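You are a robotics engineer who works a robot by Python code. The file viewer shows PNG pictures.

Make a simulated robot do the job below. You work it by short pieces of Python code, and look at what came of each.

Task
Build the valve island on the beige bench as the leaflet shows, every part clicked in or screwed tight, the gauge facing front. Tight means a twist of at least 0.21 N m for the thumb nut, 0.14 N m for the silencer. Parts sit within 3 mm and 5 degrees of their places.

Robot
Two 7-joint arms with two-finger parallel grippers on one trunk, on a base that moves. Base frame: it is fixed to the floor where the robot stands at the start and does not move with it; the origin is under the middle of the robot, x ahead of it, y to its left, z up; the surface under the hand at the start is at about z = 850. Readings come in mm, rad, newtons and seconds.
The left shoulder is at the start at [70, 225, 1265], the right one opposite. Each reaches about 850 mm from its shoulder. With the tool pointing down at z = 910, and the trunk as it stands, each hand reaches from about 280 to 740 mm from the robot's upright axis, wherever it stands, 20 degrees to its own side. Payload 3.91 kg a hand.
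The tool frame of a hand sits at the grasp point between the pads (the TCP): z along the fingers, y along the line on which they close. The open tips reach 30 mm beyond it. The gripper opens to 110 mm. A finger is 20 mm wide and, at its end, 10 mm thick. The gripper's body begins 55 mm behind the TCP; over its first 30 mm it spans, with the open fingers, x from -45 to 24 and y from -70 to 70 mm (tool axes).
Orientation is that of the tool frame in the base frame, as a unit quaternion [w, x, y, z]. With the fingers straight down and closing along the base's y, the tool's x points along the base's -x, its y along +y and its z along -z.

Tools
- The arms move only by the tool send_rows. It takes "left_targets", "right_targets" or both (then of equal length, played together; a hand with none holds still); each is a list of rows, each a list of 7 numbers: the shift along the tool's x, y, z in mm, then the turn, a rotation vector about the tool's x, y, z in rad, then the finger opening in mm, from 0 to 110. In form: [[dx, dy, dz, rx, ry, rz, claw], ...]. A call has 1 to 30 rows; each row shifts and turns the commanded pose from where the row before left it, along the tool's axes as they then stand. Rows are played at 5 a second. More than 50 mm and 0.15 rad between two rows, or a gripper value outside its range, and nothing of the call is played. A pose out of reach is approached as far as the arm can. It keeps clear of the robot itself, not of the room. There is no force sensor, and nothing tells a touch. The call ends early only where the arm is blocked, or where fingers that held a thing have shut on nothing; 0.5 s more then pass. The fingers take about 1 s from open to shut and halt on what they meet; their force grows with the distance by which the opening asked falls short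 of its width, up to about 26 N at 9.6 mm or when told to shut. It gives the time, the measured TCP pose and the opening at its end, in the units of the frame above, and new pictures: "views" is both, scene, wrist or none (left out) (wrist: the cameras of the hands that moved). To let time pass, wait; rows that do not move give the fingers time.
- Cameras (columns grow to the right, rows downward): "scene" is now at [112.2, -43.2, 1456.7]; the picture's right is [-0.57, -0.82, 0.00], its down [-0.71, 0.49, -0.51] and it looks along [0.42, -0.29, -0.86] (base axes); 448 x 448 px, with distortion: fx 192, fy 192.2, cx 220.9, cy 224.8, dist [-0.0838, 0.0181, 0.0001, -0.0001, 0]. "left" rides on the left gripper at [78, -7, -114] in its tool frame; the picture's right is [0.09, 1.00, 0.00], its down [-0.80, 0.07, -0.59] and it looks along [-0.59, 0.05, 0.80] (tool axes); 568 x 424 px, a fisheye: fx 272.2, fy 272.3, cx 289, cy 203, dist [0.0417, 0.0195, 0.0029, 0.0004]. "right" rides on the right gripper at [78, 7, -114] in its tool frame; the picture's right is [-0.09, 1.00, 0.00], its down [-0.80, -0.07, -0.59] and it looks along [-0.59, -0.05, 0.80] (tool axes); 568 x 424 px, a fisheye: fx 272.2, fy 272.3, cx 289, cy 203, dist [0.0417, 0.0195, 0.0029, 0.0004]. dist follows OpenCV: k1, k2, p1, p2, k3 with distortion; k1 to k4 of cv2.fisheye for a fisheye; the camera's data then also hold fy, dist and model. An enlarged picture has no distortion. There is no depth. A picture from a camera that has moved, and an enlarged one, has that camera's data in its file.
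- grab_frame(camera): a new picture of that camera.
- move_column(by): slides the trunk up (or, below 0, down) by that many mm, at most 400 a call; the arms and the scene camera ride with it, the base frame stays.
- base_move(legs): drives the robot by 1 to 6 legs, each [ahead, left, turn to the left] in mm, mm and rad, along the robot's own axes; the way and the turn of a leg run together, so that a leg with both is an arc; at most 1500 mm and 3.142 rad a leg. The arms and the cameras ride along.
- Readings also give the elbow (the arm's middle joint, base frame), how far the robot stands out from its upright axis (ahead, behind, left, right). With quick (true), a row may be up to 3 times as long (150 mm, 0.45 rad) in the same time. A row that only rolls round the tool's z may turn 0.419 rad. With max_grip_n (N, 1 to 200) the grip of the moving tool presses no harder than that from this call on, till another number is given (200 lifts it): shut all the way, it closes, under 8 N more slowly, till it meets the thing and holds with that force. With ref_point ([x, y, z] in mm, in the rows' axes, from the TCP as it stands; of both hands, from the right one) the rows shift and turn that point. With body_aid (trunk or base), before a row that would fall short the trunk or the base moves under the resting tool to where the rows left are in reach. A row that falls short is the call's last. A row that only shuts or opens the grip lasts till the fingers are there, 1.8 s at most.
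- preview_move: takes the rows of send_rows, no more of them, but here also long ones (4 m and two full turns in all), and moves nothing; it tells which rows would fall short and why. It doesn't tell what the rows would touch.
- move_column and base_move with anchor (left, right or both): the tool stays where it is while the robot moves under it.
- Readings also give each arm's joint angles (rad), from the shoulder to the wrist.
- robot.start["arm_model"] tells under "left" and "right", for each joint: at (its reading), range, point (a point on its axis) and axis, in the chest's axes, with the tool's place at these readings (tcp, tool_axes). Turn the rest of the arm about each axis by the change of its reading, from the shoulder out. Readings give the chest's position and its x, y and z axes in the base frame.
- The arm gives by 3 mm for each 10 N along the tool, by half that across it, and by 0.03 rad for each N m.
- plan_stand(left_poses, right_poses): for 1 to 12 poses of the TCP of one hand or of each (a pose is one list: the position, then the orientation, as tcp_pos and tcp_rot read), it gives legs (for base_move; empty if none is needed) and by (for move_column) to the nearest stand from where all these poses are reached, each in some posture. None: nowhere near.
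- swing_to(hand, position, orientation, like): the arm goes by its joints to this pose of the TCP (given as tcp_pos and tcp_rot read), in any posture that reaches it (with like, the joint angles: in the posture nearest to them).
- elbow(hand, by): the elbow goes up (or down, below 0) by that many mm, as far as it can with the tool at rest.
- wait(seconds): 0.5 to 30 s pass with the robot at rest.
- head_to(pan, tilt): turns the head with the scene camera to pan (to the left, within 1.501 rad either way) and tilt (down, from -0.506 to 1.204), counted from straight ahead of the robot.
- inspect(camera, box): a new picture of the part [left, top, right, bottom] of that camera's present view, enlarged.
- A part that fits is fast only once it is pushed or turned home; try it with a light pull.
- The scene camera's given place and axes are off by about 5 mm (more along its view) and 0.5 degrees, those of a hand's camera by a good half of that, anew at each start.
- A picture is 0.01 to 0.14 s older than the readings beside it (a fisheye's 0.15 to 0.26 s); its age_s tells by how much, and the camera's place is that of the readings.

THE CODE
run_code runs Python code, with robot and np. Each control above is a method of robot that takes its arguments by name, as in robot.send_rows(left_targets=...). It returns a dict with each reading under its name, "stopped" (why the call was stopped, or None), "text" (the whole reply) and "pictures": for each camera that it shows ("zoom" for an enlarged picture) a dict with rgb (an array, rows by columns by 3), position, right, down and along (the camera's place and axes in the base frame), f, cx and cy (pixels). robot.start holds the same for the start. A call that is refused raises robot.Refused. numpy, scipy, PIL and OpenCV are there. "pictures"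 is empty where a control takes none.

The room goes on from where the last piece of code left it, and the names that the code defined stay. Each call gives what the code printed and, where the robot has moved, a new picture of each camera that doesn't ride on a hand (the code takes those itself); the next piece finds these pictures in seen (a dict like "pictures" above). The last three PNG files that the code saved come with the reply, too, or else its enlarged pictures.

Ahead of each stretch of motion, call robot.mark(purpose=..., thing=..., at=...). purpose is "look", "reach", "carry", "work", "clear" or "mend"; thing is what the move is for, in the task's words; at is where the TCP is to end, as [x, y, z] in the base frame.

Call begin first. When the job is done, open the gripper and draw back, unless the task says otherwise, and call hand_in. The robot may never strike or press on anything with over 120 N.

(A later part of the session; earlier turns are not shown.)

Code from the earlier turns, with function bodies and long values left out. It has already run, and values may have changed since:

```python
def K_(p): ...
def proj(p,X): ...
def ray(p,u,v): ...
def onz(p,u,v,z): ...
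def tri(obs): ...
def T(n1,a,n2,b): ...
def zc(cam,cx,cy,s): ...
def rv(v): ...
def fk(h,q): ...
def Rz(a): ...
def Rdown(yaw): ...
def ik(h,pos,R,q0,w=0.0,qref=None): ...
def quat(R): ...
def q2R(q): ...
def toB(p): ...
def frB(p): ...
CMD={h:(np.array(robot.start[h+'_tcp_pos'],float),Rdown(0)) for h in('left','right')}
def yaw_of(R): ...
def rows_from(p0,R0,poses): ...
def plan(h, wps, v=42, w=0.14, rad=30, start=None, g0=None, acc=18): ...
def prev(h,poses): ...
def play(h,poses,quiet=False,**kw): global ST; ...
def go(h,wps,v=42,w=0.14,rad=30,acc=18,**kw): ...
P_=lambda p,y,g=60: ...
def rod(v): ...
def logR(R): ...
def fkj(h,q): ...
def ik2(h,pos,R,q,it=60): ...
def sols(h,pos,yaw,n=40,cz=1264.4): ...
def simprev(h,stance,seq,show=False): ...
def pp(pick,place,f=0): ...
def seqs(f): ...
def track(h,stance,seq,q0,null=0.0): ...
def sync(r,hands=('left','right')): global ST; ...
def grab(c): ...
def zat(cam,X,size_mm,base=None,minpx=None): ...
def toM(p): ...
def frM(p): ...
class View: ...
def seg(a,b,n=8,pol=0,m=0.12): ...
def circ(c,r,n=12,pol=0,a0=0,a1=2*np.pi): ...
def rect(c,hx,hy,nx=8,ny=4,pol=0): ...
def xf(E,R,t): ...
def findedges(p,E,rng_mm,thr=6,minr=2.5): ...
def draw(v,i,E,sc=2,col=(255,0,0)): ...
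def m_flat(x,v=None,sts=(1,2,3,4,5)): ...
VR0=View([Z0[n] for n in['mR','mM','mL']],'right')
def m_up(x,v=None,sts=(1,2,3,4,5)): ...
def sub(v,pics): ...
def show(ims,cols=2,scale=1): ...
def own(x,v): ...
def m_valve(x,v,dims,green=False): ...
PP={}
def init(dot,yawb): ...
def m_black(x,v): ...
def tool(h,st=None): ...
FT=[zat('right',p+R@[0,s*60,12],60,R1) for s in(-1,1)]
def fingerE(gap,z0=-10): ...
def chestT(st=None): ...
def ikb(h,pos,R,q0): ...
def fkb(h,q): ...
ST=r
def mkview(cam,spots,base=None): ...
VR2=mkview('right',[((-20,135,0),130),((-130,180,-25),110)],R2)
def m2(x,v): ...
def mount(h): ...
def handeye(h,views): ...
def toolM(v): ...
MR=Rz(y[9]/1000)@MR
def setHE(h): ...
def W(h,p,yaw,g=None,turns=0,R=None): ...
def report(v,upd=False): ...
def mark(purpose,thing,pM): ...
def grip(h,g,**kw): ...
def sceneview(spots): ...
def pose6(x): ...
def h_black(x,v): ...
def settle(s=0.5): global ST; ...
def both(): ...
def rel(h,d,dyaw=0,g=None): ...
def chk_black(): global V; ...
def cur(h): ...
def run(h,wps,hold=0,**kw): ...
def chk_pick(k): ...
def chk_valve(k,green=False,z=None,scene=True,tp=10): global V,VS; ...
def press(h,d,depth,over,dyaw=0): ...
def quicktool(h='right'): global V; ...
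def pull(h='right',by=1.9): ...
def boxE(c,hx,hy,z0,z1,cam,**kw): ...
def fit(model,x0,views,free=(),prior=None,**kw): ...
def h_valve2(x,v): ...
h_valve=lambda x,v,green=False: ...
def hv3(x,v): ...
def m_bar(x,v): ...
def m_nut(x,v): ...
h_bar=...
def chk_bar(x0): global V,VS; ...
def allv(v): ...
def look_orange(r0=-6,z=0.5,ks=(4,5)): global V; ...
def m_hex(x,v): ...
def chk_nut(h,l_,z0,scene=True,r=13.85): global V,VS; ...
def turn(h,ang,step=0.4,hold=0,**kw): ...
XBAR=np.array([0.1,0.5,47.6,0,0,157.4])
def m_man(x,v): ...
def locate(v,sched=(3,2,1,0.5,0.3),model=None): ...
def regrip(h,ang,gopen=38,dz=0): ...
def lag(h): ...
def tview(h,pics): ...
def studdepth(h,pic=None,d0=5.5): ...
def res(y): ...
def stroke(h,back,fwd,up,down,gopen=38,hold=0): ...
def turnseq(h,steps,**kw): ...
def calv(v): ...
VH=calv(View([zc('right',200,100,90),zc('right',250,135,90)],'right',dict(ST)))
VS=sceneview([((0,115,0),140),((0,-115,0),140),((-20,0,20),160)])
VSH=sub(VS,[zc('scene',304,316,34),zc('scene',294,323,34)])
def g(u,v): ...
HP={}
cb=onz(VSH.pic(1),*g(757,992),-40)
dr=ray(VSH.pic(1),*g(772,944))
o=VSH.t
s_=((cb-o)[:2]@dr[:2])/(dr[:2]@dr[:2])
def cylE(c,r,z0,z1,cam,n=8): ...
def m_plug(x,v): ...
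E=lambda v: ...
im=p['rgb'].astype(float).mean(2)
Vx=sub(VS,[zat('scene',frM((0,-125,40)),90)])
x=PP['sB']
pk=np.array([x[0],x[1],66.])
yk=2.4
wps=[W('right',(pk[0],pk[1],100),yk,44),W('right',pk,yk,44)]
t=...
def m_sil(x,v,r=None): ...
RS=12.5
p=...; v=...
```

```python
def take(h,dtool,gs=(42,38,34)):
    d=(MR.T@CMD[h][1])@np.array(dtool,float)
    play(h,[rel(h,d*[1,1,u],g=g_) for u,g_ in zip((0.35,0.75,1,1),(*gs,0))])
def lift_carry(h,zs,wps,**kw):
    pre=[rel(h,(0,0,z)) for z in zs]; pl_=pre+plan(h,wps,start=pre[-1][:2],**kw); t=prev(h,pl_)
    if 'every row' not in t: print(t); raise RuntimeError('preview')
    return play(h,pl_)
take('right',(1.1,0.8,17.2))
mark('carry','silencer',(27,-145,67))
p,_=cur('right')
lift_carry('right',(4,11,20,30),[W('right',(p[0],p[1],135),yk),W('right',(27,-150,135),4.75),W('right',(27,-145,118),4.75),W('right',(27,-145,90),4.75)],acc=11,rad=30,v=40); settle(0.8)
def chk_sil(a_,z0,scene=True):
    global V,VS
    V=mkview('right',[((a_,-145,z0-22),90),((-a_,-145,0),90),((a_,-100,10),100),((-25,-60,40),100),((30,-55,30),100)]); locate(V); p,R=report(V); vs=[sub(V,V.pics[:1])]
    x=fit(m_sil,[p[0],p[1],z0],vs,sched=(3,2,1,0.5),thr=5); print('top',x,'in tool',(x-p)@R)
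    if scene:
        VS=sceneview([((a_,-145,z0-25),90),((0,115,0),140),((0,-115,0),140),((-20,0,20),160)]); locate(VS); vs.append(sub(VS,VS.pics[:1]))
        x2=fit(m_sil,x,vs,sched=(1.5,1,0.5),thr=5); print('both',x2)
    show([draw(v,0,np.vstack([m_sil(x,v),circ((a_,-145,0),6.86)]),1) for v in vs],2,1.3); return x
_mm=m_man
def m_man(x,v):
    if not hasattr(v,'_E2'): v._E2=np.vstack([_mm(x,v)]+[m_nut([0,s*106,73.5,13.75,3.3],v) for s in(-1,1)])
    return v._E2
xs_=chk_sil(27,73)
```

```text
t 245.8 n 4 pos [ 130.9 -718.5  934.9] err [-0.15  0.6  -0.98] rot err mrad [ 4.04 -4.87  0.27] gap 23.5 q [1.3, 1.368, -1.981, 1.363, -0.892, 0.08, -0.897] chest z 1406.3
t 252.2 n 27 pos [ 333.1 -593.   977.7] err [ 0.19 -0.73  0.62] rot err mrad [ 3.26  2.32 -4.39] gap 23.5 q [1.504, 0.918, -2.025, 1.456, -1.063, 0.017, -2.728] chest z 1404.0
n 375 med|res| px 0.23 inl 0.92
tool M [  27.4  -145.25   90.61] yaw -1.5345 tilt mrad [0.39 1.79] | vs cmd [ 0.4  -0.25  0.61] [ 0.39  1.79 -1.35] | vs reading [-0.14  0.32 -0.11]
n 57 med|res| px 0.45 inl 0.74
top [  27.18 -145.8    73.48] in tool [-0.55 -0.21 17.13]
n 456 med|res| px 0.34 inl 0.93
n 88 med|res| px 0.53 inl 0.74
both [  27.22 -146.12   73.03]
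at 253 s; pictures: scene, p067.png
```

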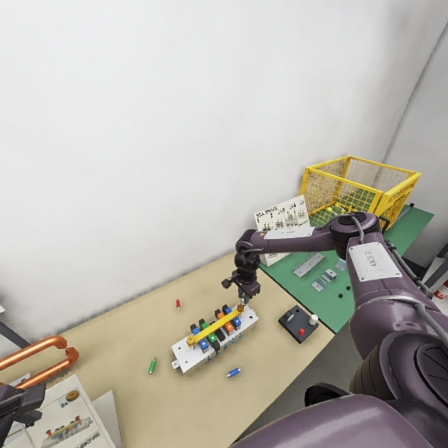

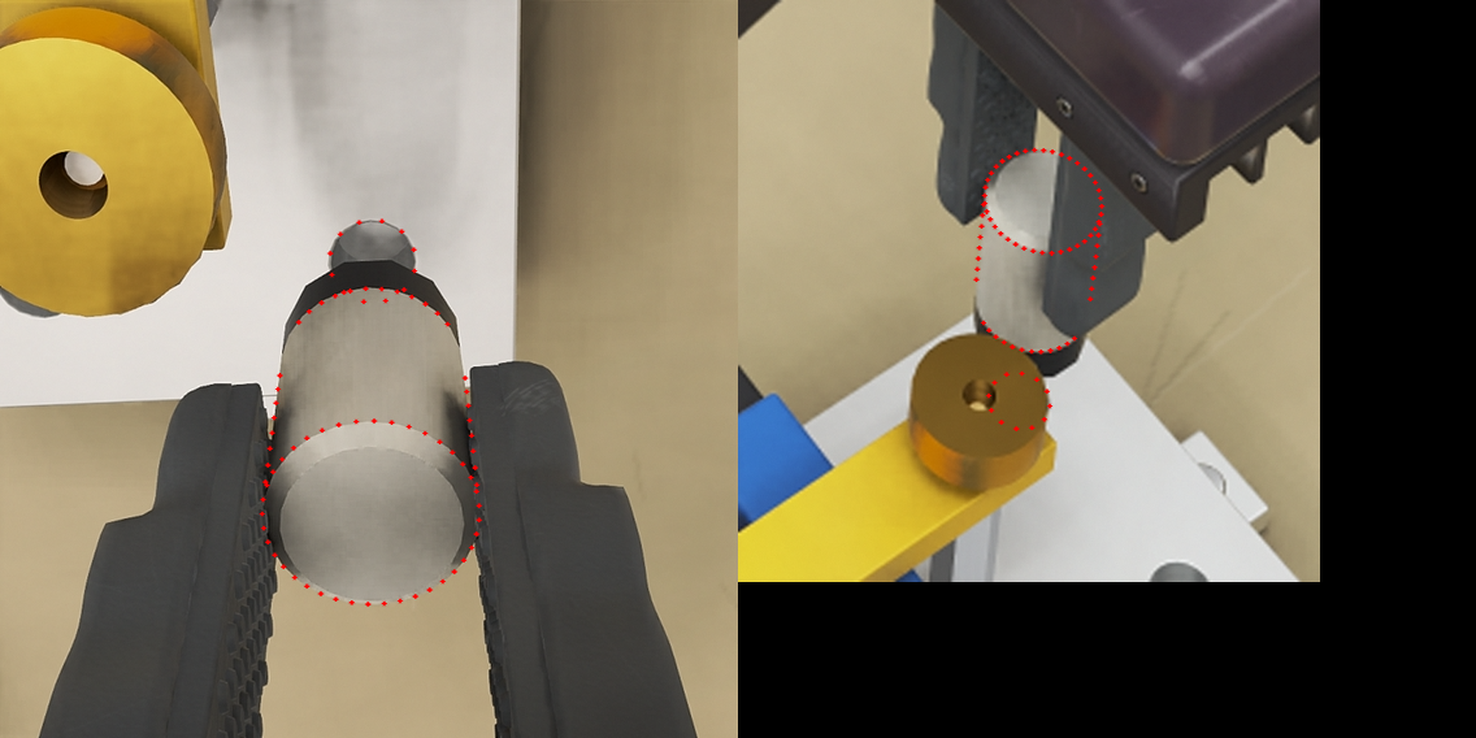

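```python
def m_sil2(x,v):
    R=rod(np.array([x[3],x[4],0])/100); t=np.array(x[:3]); c=(v.t-t)@R; r,L,rt,zt=x[5:9]
    a=np.arctan2(c[1],c[0])
    return xf(np.vstack([circ((0,0,0),r,30,0,a-1.9,a+1.9),circ((0,0,zt),rt,36,0),cylE(np.zeros(3),r,-L,0,c,14)]),R,t)
vs=[sub(V,V.pics[:1]),sub(VS,VS.pics[:1])]
SD=fit(m_sil2,[*PP['sF'][:3],0,0,12.5,36,10.5,2],[VH,VSH],sched=(1,0.5,0.3),thr=3,prior=lambda x:x[3:5]*30); print(SD)
x=fit(m_sil2,[*xs_,0,0,*SD[5:]],vs,sched=(1.5,1,0.5,0.3),thr=3,prior=lambda x:(x[5:]-SD[5:])*10); print(x,fit.sd)
R=rod(np.array([x[3],x[4],0])/100); print('stem tip',x[:3]+R@[0,0,-58])
show([draw(v,0,m_sil2(x,v),1) for v in vs],2,1.3)
```

```text
n 187 med|res| px 0.27 inl 0.81
[-185.41 -335.03   29.82   -0.      0.     12.54   35.92   10.49    1.79]
n 162 med|res| px 0.26 inl 0.90
[  27.28 -146.09   73.12    0.57    0.77   12.45   35.92   10.48    2.06] [0.02 0.06 0.1  0.15 0.12 0.03 0.05 0.02 0.08]
stem tip [  26.83 -145.76   15.13]
at 253 s; pictures: p068.png
```

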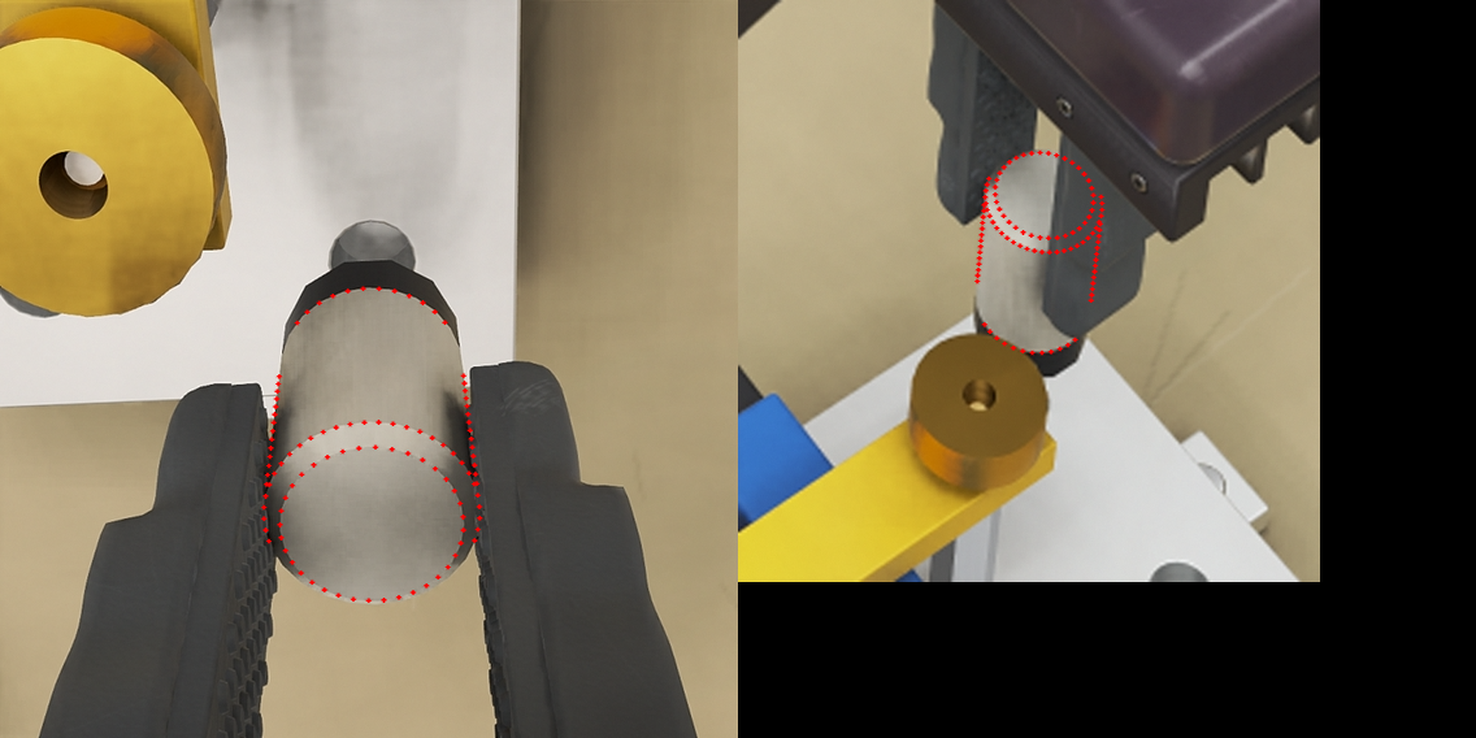

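```python
SD[5:]=[12.5,35.92,10.48,2.0]
def m_sil(x,v): return m_sil2(np.r_[x[:3],0,0,SD[5:]],v)
mark('work','silencer',(27,-145,63))
play('right',[rel('right',(0,0.7,-z)) for z in(3,7,10,13,16,19,22,25,25,25)])
xs_=chk_sil(27,toM(ST['right_tcp_pos'])[2]-17.5)
```

```text
t 255.1 n 10 pos [ 332.8 -590.7  954.5] err [-0.36  0.92  2.42] rot err mrad [ 1.63  1.16 -4.39] gap 23.5 q [1.454, 0.887, -2.032, 1.405, -1.012, 0.012, -2.738] chest z 1403.1
n 304 med|res| px 0.25 inl 0.93
tool M [  27.05 -144.35   67.81] yaw -1.5354 tilt mrad [-0.31 -0.07] | vs cmd [ 0.05 -0.05  2.81] [-0.31 -0.07 -2.21] | vs reading [ 0.72 -0.77  0.39]
n 90 med|res| px 0.23 inl 0.82
top [  26.96 -145.14   50.47] in tool [-0.78 -0.12 17.34]
n 469 med|res| px 0.30 inl 0.92
n 131 med|res| px 0.23 inl 0.84
both [  26.97 -145.08   50.59]
at 255 s; pictures: scene, p069.png
```

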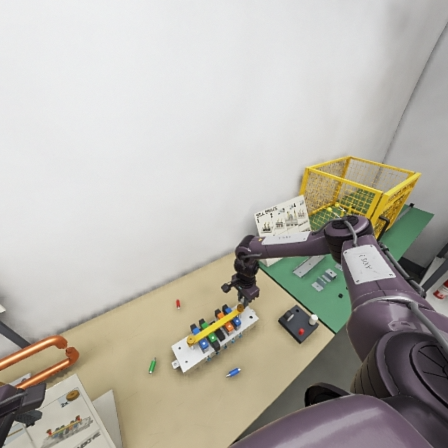

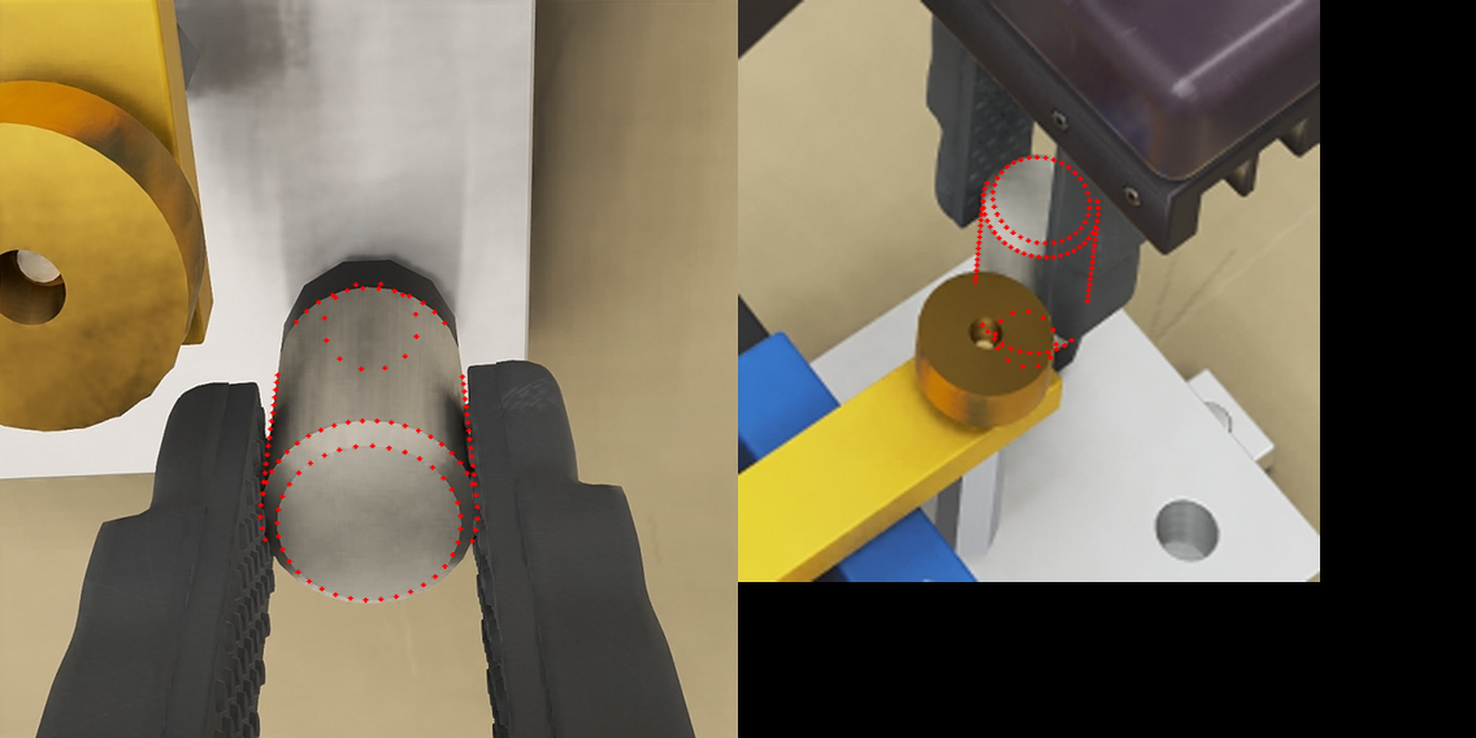

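```python
play('right',[rel('right',(0,-0.6,0))],quiet=True)
p,R=CMD['right']; t=prev('right',[(p,R@Rz(5.6*(i+1)/14),0) for i in range(14)]); print(t)
if 'every' in t:
    turn('right',5.6,hold=3)
    xs_=chk_sil(27,toM(ST['right_tcp_pos'])[2]-17.5)
```

```text
every row is in reach
t 258.9 n 17 pos [ 333.1 -590.9  952.6] err [0.16 1.28 0.52] rot err mrad [ 1.64 -1.15 -1.18] gap 23.5 q [0.867, 0.892, -1.1, 1.307, -1.346, -0.374, 2.588] chest z 1403.6
n 340 med|res| px 0.27 inl 0.85
tool M [  26.67 -144.44   66.83] yaw -0.8493 tilt mrad [ 1.96 -0.06] | vs cmd [-0.33  0.46  1.83] [ 1.96 -0.06  0.73] | vs reading [-0.02 -0.78  1.31]
n 81 med|res| px 0.18 inl 0.81
top [  27.11 -145.15   49.36] in tool [-0.85 -0.16 17.47]
n 463 med|res| px 0.33 inl 0.92
n 131 med|res| px 0.22 inl 0.86
both [  27.13 -145.19   49.26]
at 259 s; pictures: scene, p070.png
```

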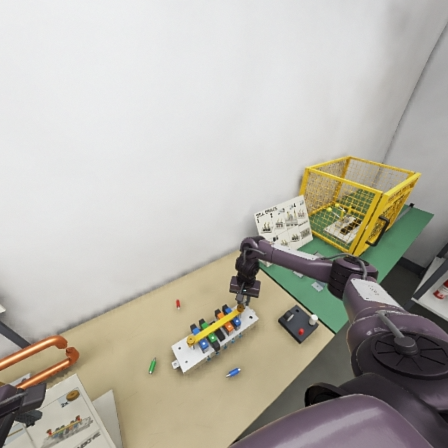

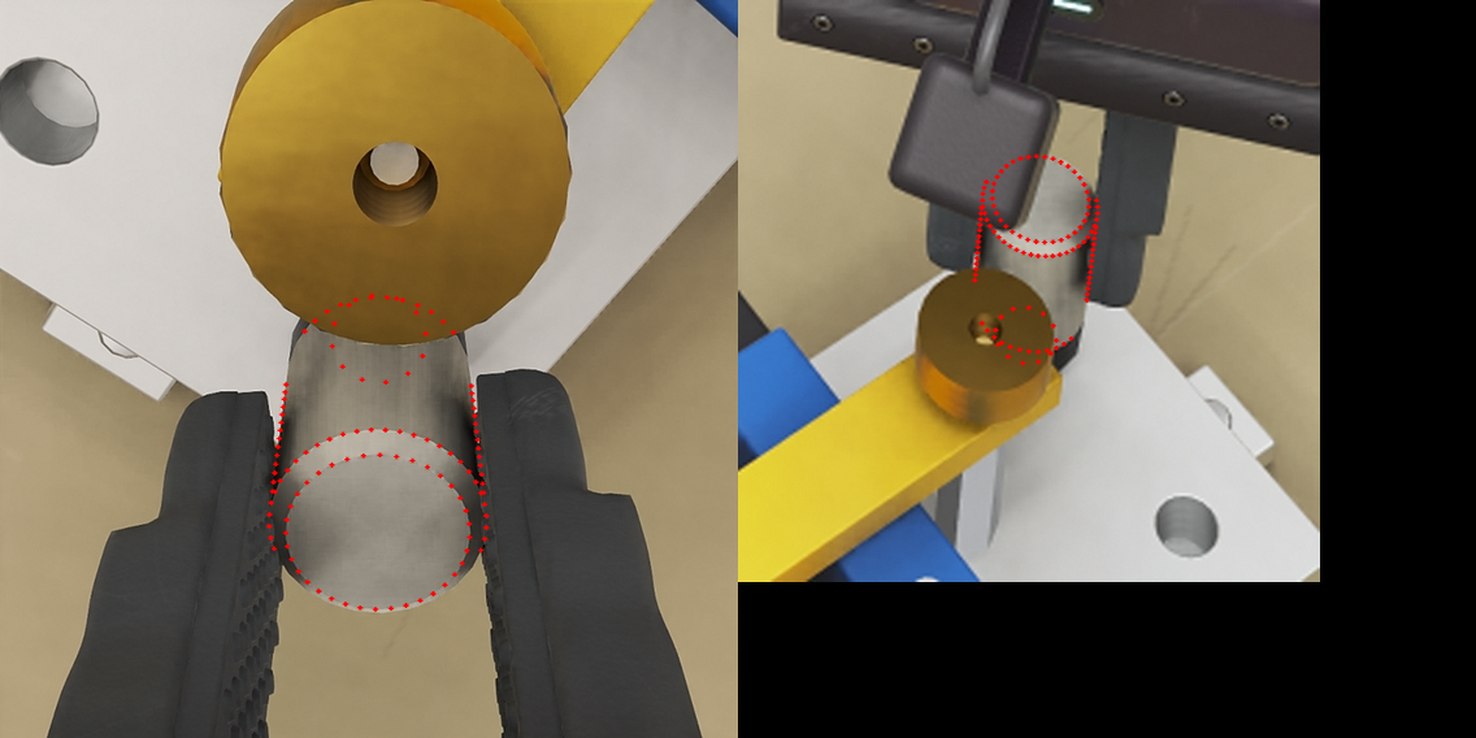

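```python
def stroke(h,back,fwd,up,down,gopen=29,hold=0,bstep=0.35):
    play(h,[rel(h,(0,0,up),g=gopen)],quiet=True); turn(h,-back,step=bstep)
    play(h,[rel(h,(0,0,0),g=0),rel(h,(0,0,-down),g=0)],quiet=True)
    if fwd: turn(h,fwd,hold=hold)
stroke('right',5.6,5.6,1.2,1.5,hold=3)
xs_=chk_sil(27,48.1)
```

```text
t 263.6 n 16 pos [ 333.3 -591.1  952.6] err [ 0.36  1.08 -0.68] rot err mrad [ 3.26  2.32 -1.6 ] gap 28.5 q [1.442, 0.89, -2.018, 1.403, -1.016, 0.009, -2.747] chest z 1405.4
t 268.1 n 17 pos [ 331.5 -591.6  952.6] err [-1.44  0.58  0.82] rot err mrad [-1.15 -1.64 -1.18] gap 23.7 q [0.853, 0.888, -1.08, 1.307, -1.349, -0.387, 2.587] chest z 1404.8
n 334 med|res| px 0.27 inl 0.84
tool M [  26.91 -144.7    65.85] yaw -0.8521 tilt mrad [-0.88 -1.12] | vs cmd [-0.09  0.2   1.15] [-0.88 -1.12 -2.13] | vs reading [1.46 0.19 0.33]
n 73 med|res| px 0.18 inl 0.84
top [  27.03 -144.99   48.31] in tool [-0.27 -0.1  17.54]
n 460 med|res| px 0.28 inl 0.92
n 124 med|res| px 0.19 inl 0.83
both [  27.07 -145.08   48.12]
at 268 s; pictures: scene, p071.png
```

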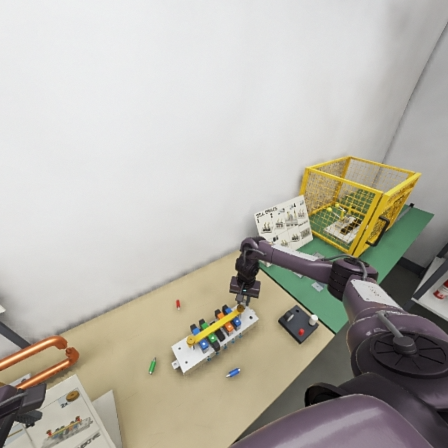

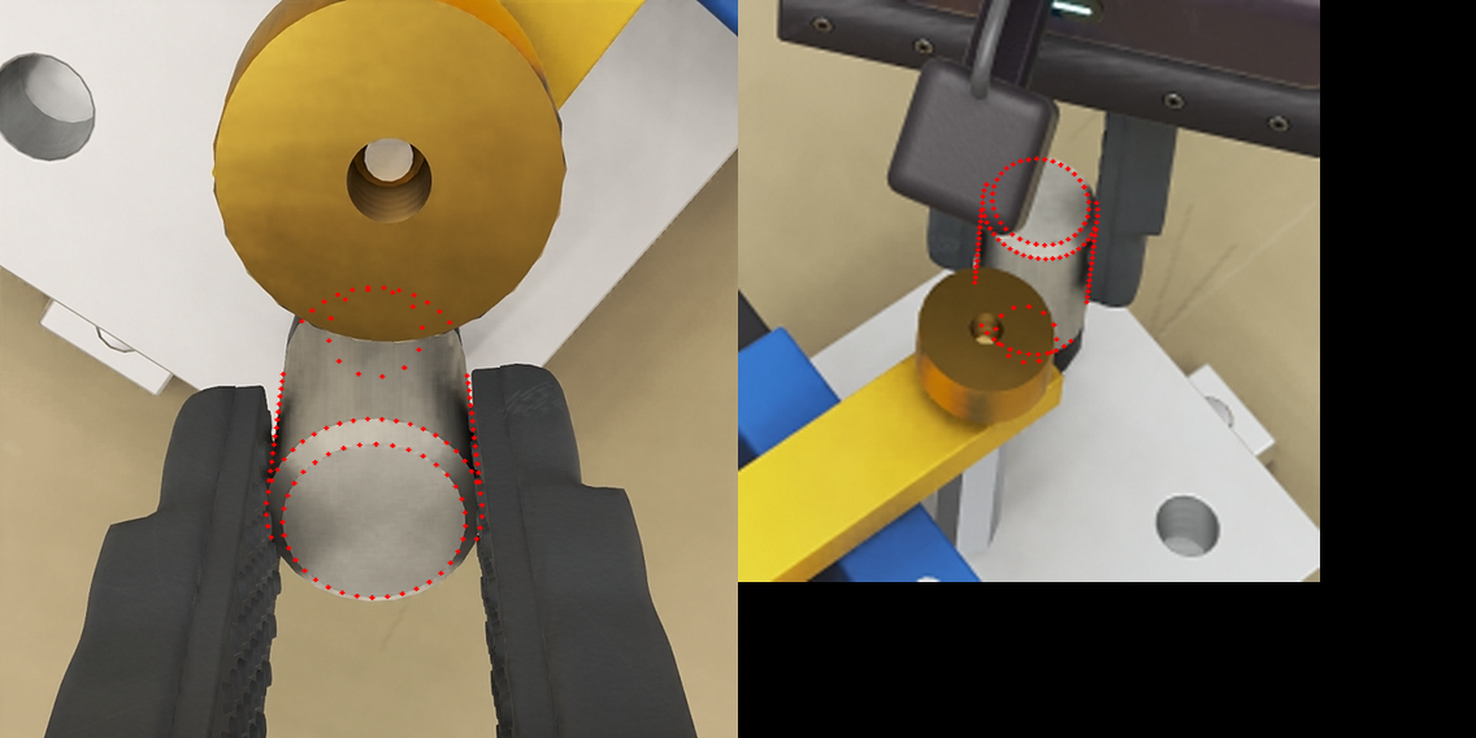

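```python
stroke('right',5.6,5.6,0.6,1.6,hold=3)
xs_=chk_sil(27,47.0)
```

```text
t 272.9 n 16 pos [ 333.6 -592.3  951.5] err [ 0.66 -0.12 -0.88] rot err mrad [1.63 1.16 2.82] gap 29.6 q [1.436, 0.89, -2.016, 1.4, -1.014, 0.005, -2.751] chest z 1404.6
t 277.5 n 17 pos [ 333.  -592.   951.9] err [0.06 0.18 1.12] rot err mrad [ 0.    0.   -1.18] gap 23.4 q [0.855, 0.888, -1.086, 1.306, -1.346, -0.386, 2.587] chest z 1404.0
n 338 med|res| px 0.28 inl 0.83
tool M [  26.7  -144.49   64.68] yaw -0.8529 tilt mrad [-0.7  -0.29] | vs cmd [-0.3   0.41  0.98] [-0.7  -0.29 -2.88] | vs reading [-0.29  0.23 -0.14]
n 75 med|res| px 0.19 inl 0.77
top [  27.03 -145.09   47.07] in tool [-0.66 -0.15 17.61]
n 465 med|res| px 0.34 inl 0.92
n 126 med|res| px 0.23 inl 0.84
both [  27.07 -145.15   46.92]
at 278 s; pictures: scene, p072.png
```

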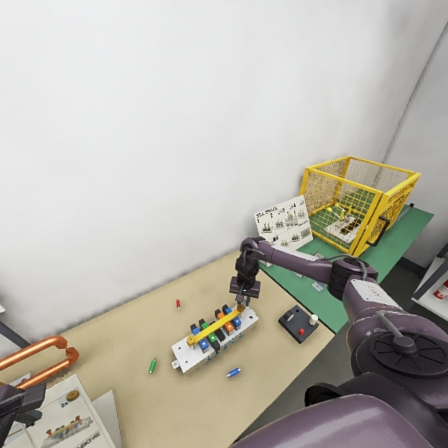

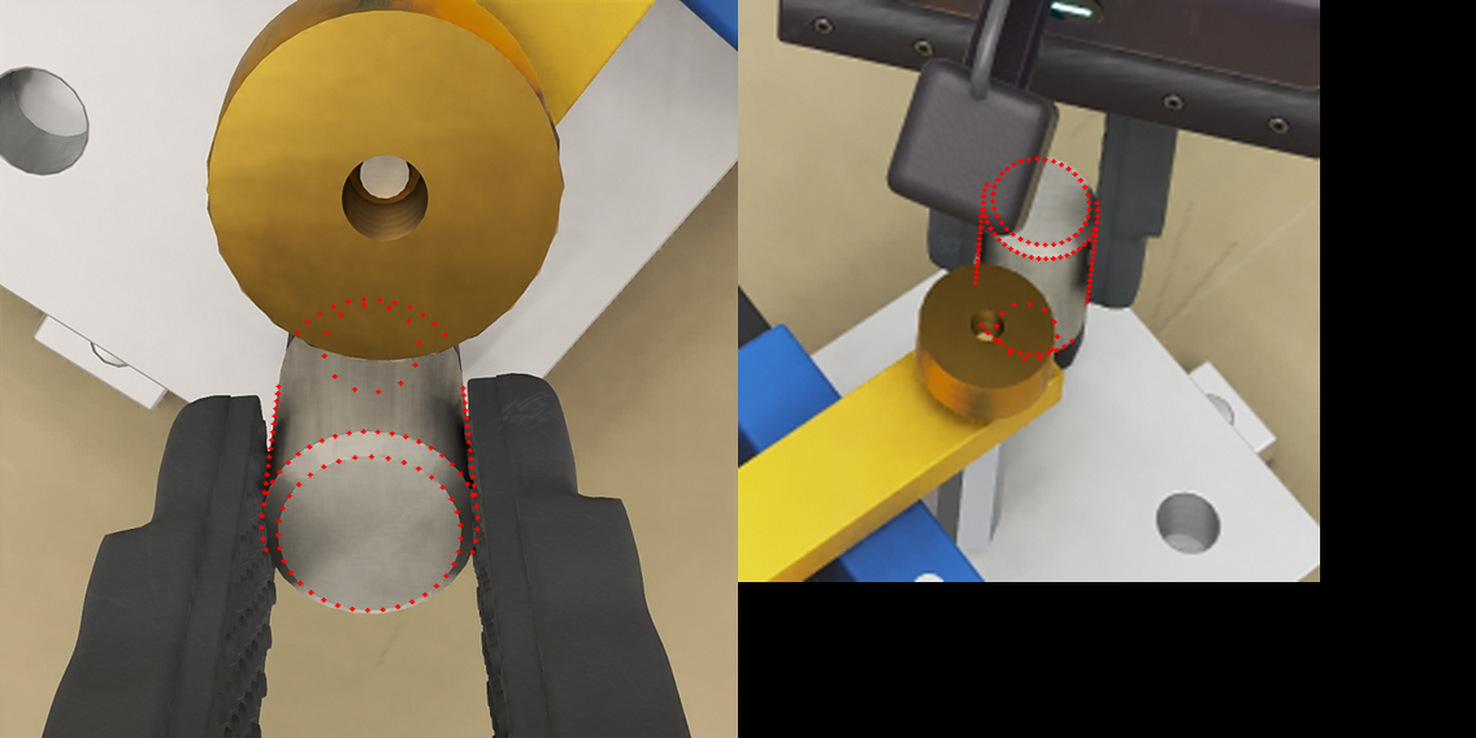

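```python
stroke('right',5.6,0,0.5,1.3)
turnseq('right',[0.4]*10+[0.35,0.3,0.25,0.25,0.25,0.2,0,0,0])
xs_=chk_sil(27,46.0)
```

```text
t 282.3 n 16 pos [ 332.6 -592.   951.9] err [-0.34  0.18  0.62] rot err mrad [7.68 3.01 0.03] gap 29.5 q [1.429, 0.894, -2.005, 1.4, -1.018, 0.005, -2.754] chest z 1404.0
t 287.3 n 19 pos [ 332.  -591.6  950.7] err [-0.94  0.58  0.72] rot err mrad [ 4.43 -0.66  7.68] gap 23.4 q [0.852, 0.887, -1.086, 1.3, -1.34, -0.382, 2.573] chest z 1405.3
n 337 med|res| px 0.29 inl 0.84
tool M [  26.83 -144.63   63.41] yaw -0.8431 tilt mrad [ 2.59 -0.02] | vs cmd [-0.17  0.27  0.51] [ 2.59 -0.03  6.87] | vs reading [ 0.92  0.07 -0.21]
n 83 med|res| px 0.23 inl 0.82
top [  27.08 -145.13   46.46] in tool [-0.57 -0.18 16.95]
n 465 med|res| px 0.25 inl 0.92
n 128 med|res| px 0.24 inl 0.84
both [  27.07 -145.12   46.49]
at 287 s; pictures: scene, p073.png
```

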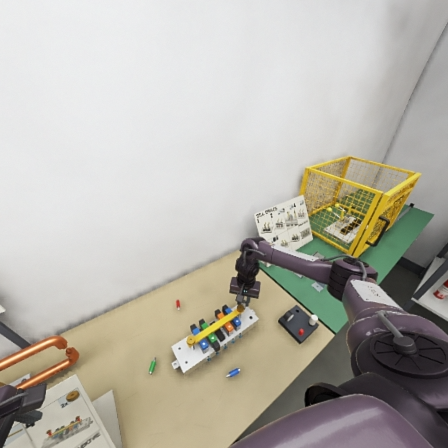

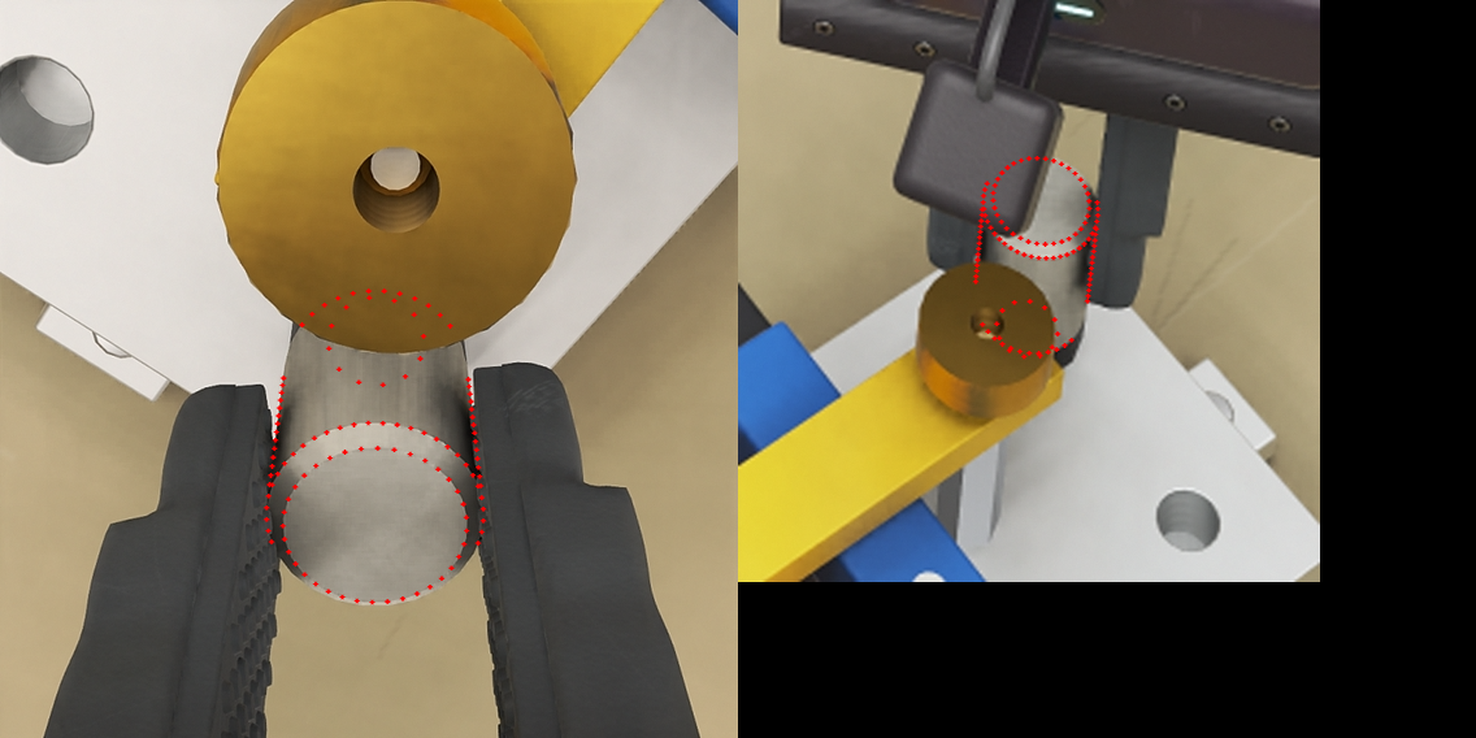

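```python
mark('clear','silencer',(27,-145,115))
play('right',[rel('right',(0,0,0.3),g=30)])
x=PP['sF']; pk=np.array([x[0],x[1],66.]); yk=2.0; y0=cur('right')[1]
mark('reach','second silencer',(pk[0],pk[1],47))
lift_carry('right',(6,16,30,48),[W('right',(10,-165,122),y0+0.1,32),W('right',(pk[0],pk[1],105),yk,44),W('right',pk,yk,44)],acc=14,rad=25); settle(0.6)
v=mkview('right',[((x[0],x[1],15),80),((-115,-265,15),80),((-185,-265,0),60)]); p,R=toolM(v); VG=v
xx=fit(m_sil,x[:3],[sub(v,v.pics[:1])],sched=(4,3,2,1,0.5),thr=5); dt=(xx-p)@R; print(xx,'in tool',dt)
show([v.base,draw(v,0,m_sil(xx,v),1),v.pics[1],v.pics[2]],2,1.1)
```

```text
t 288.1 n 1 pos [ 334.  -591.1  950. ] err [ 1.06  1.08 -0.28] rot err mrad [ 2.79  0.49 -1.18] gap 29.6 q [0.853, 0.883, -1.086, 1.297, -1.342, -0.382, 2.58] chest z 1405.3
t 294.7 n 28 pos [  67.1 -690.4  951.5] err [ 1.16  1.81 -1.58] rot err mrad [ 7.11 -1.21 -6.87] gap 44.8 q [0.813, 1.6, -1.503, 1.583, -0.881, 0.017, -0.536] chest z 1404.2
n 94 med|res| px 0.22 inl 0.96
[-184.28 -334.91   31.72] in tool [ 2.59 -0.69 33.23]
at 295 s; pictures: scene, p074.png
```

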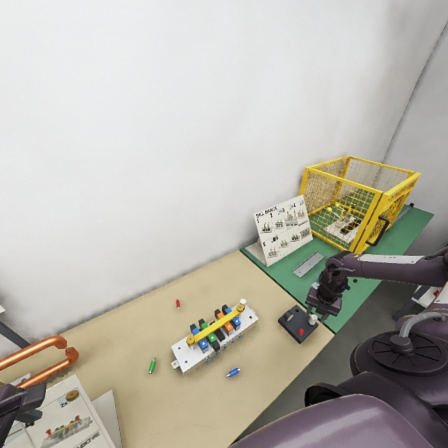

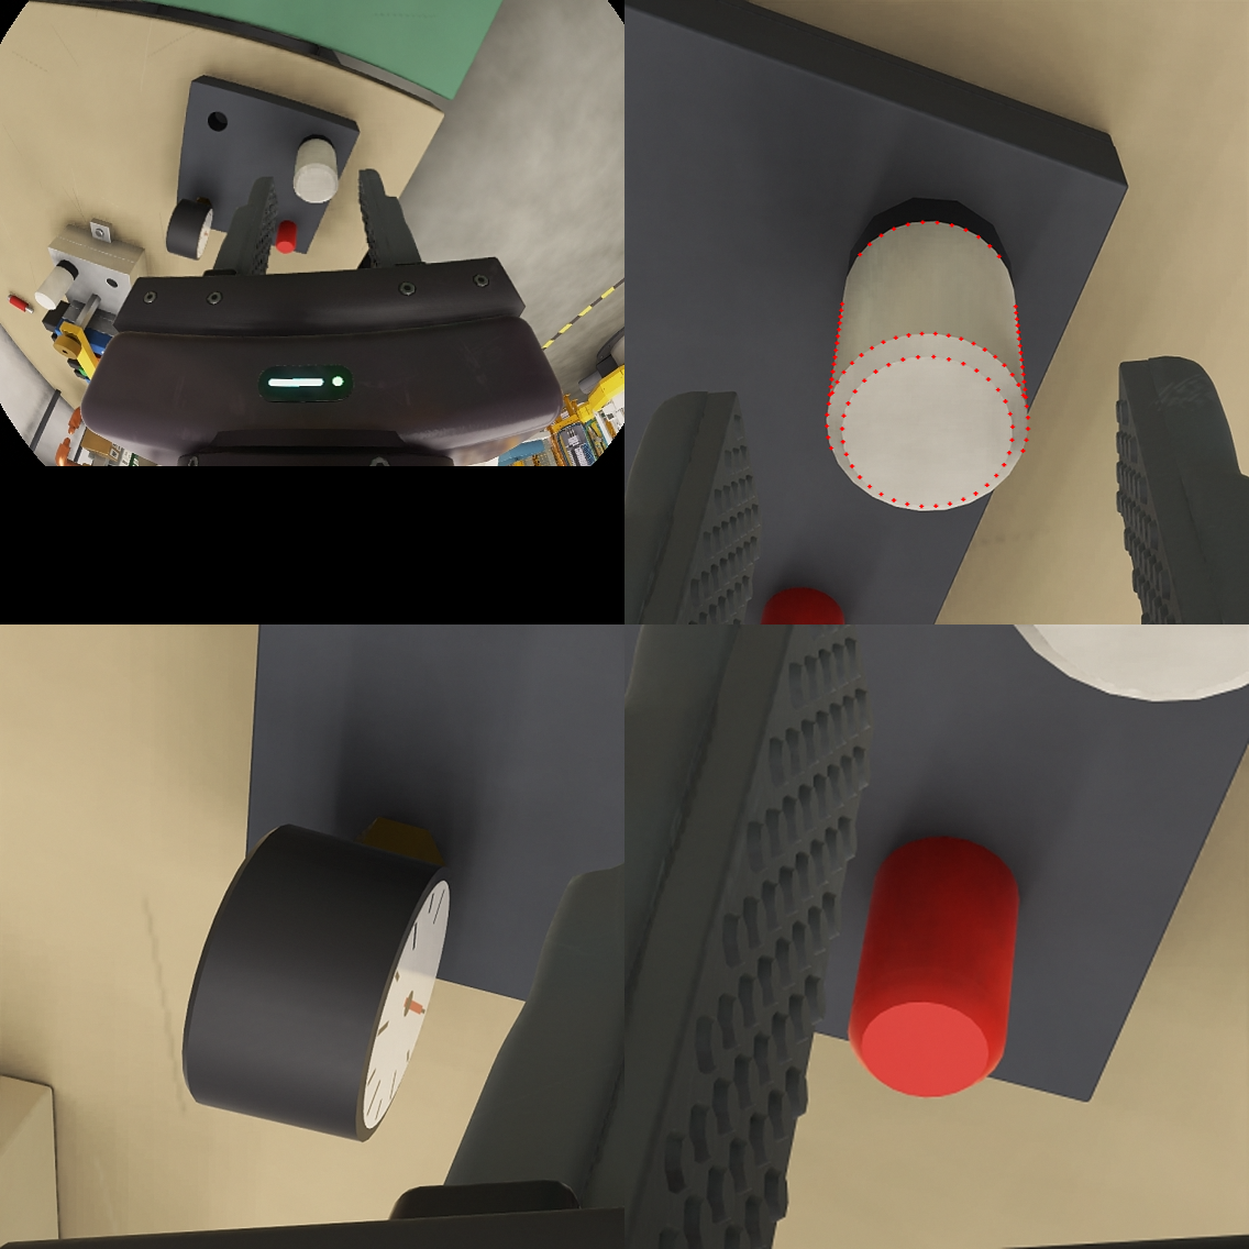

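```python
VG.t=VG.t+(np.array([-185.2,-335.2,30.4])-xx)
take('right',(2.1,-0.7,16.2))
mark('carry','second silencer',(-27,-145,67))
p,_=cur('right')
lift_carry('right',(4,11,20,30),[W('right',(p[0],p[1],138),yk),W('right',(-29,-150,138),4.6),W('right',(-27,-145,118),4.6),W('right',(-27,-145,88),4.6)],acc=11,rad=30,v=40); settle(0.8)
xs_=chk_sil(-27,71)
vs=[sub(V,V.pics[:1]),sub(VS,VS.pics[:1])]
x=fit(m_sil2,[*xs_,0,0,*SD[5:]],vs,sched=(1.5,1,0.5,0.3),thr=3,prior=lambda x:(x[5:]-SD[5:])*10); print(x)
R=rod(np.array([x[3],x[4],0])/100); tip=x[:3]+R@[0,0,-58]; print('stem tip',tip)
```

```text
t 296.7 n 4 pos [  67.6 -693.8  936.5] err [ 0.84  0.47 -0.38] rot err mrad [ 5.73 -2.66 -4.04] gap 23.6 q [0.792, 1.562, -1.515, 1.538, -0.846, 0.021, -0.545] chest z 1404.2
t 302.9 n 28 pos [ 283.1 -570.9  974.7] err [ 0.51  1.77 -0.38] rot err mrad [  2.74  -0.68 -10.26] gap 23.6 q [1.065, 1.108, -1.454, 1.627, -1.237, -0.237, -2.656] chest z 1404.4
n 357 med|res| px 0.29 inl 0.93
tool M [ -27.02 -143.04   87.45] yaw -1.6838 tilt mrad [-0.11  1.62] | vs cmd [-0.02  1.96 -0.55] [-0.12  1.62 -0.64] | vs reading [-0.1  -0.08 -0.36]
n 88 med|res| px 0.52 inl 0.74
top [ -27.09 -142.29   69.92] in tool [ 0.75 -0.13 17.53]
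n 453 med|res| px 0.32 inl 0.92
n 147 med|res| px 0.50 inl 0.78
both [ -27.07 -142.23   70.05]
n 171 med|res| px 0.19 inl 0.90
[ -27.05 -142.23   70.05    0.92    0.59   12.47   35.92   10.46    2.  ]
stem tip [ -27.39 -141.69   12.05]
at 304 s; pictures: scene, p075.png
```

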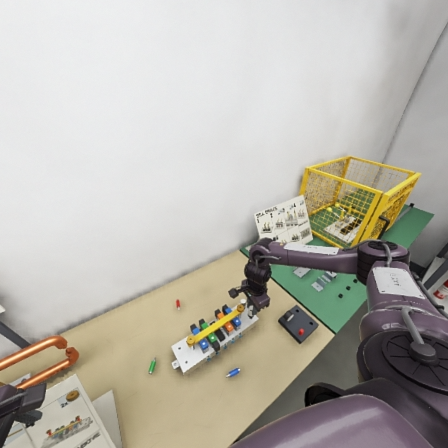

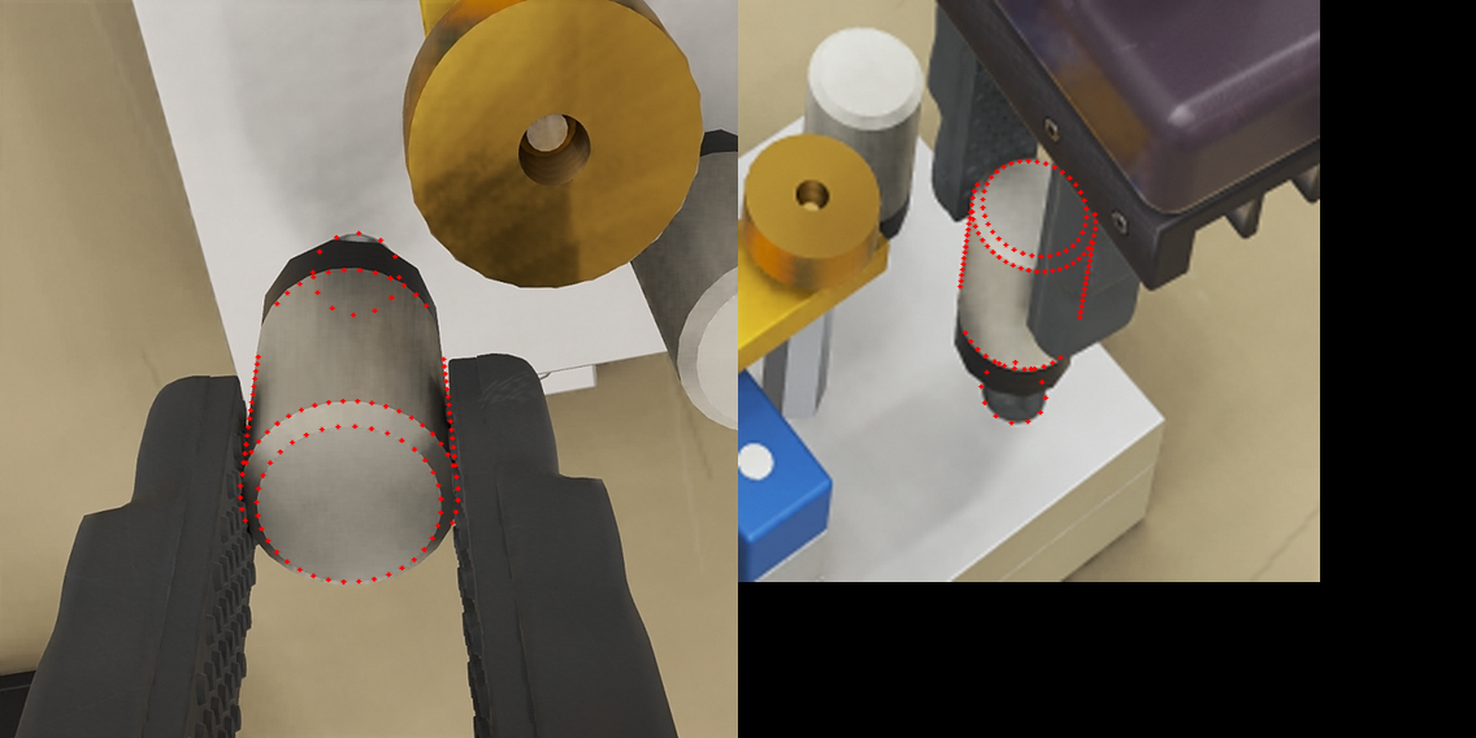

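```python
mark('work','second silencer',(-27,-145,63))
play('right',[rel('right',(0.25,-3.1,-z)) for z in(1.5,4,7,10,13,16,19,21.8,21.8,21.8)])
xs_=chk_sil(-27,50.5,scene=False); p,_=toolM(V)
if abs(xs_[2]-50.5)<0.8:
    play('right',[rel('right',(-0.1,0.9,0))],quiet=True)
    p,R=CMD['right']; t=prev('right',[(p,R@Rz(5.2*(i+1)/13),0) for i in range(13)]); print(t)
    if 'every' in t:
        turn('right',5.2,hold=3)
        xs_=chk_sil(-27,49.4)
```

```text
t 305.8 n 10 pos [ 283.  -574.6  954.9] err [1.3  1.05 1.62] rot err mrad [3.42 2.07 2.43] gap 23.6 q [1.037, 1.086, -1.47, 1.574, -1.19, -0.239, -2.702] chest z 1406.1
n 313 med|res| px 0.27 inl 0.94
tool M [ -27.01 -145.94   68.27] yaw -1.6833 tilt mrad [-0.4  0.8] | vs cmd [-0.26  2.16  2.07] [-0.4   0.8  -0.16] | vs reading [-1.1   0.71  0.46]
n 90 med|res| px 0.18 inl 0.90
top [ -27.06 -145.16   50.67] in tool [ 0.78 -0.12 17.6 ]
every row is in reach
t 309.4 n 16 pos [ 282.9 -574.   953.5] err [0.97 0.77 0.22] rot err mrad [-2.7  -0.83 -2.37] gap 23.6 q [0.667, 1.019, -0.949, 1.534, -1.347, -0.419, 2.395] chest z 1406.0
n 293 med|res| px 0.37 inl 0.78
tool M [ -26.19 -145.47   67.05] yaw -0.6029 tilt mrad [-2.55 -0.85] | vs cmd [0.66 1.73 0.85] [-2.55 -0.86 -2.85] | vs reading [0.04 0.65 0.63]
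n 94 med|res| px 0.27 inl 0.82
top [ -26.95 -145.2    49.47] in tool [ 0.82 -0.17 17.57]
n 430 med|res| px 0.35 inl 0.92
n 135 med|res| px 0.25 inl 0.86
both [ -26.95 -145.2    49.46]
at 309 s; pictures: scene, p076.png, p077.png
```

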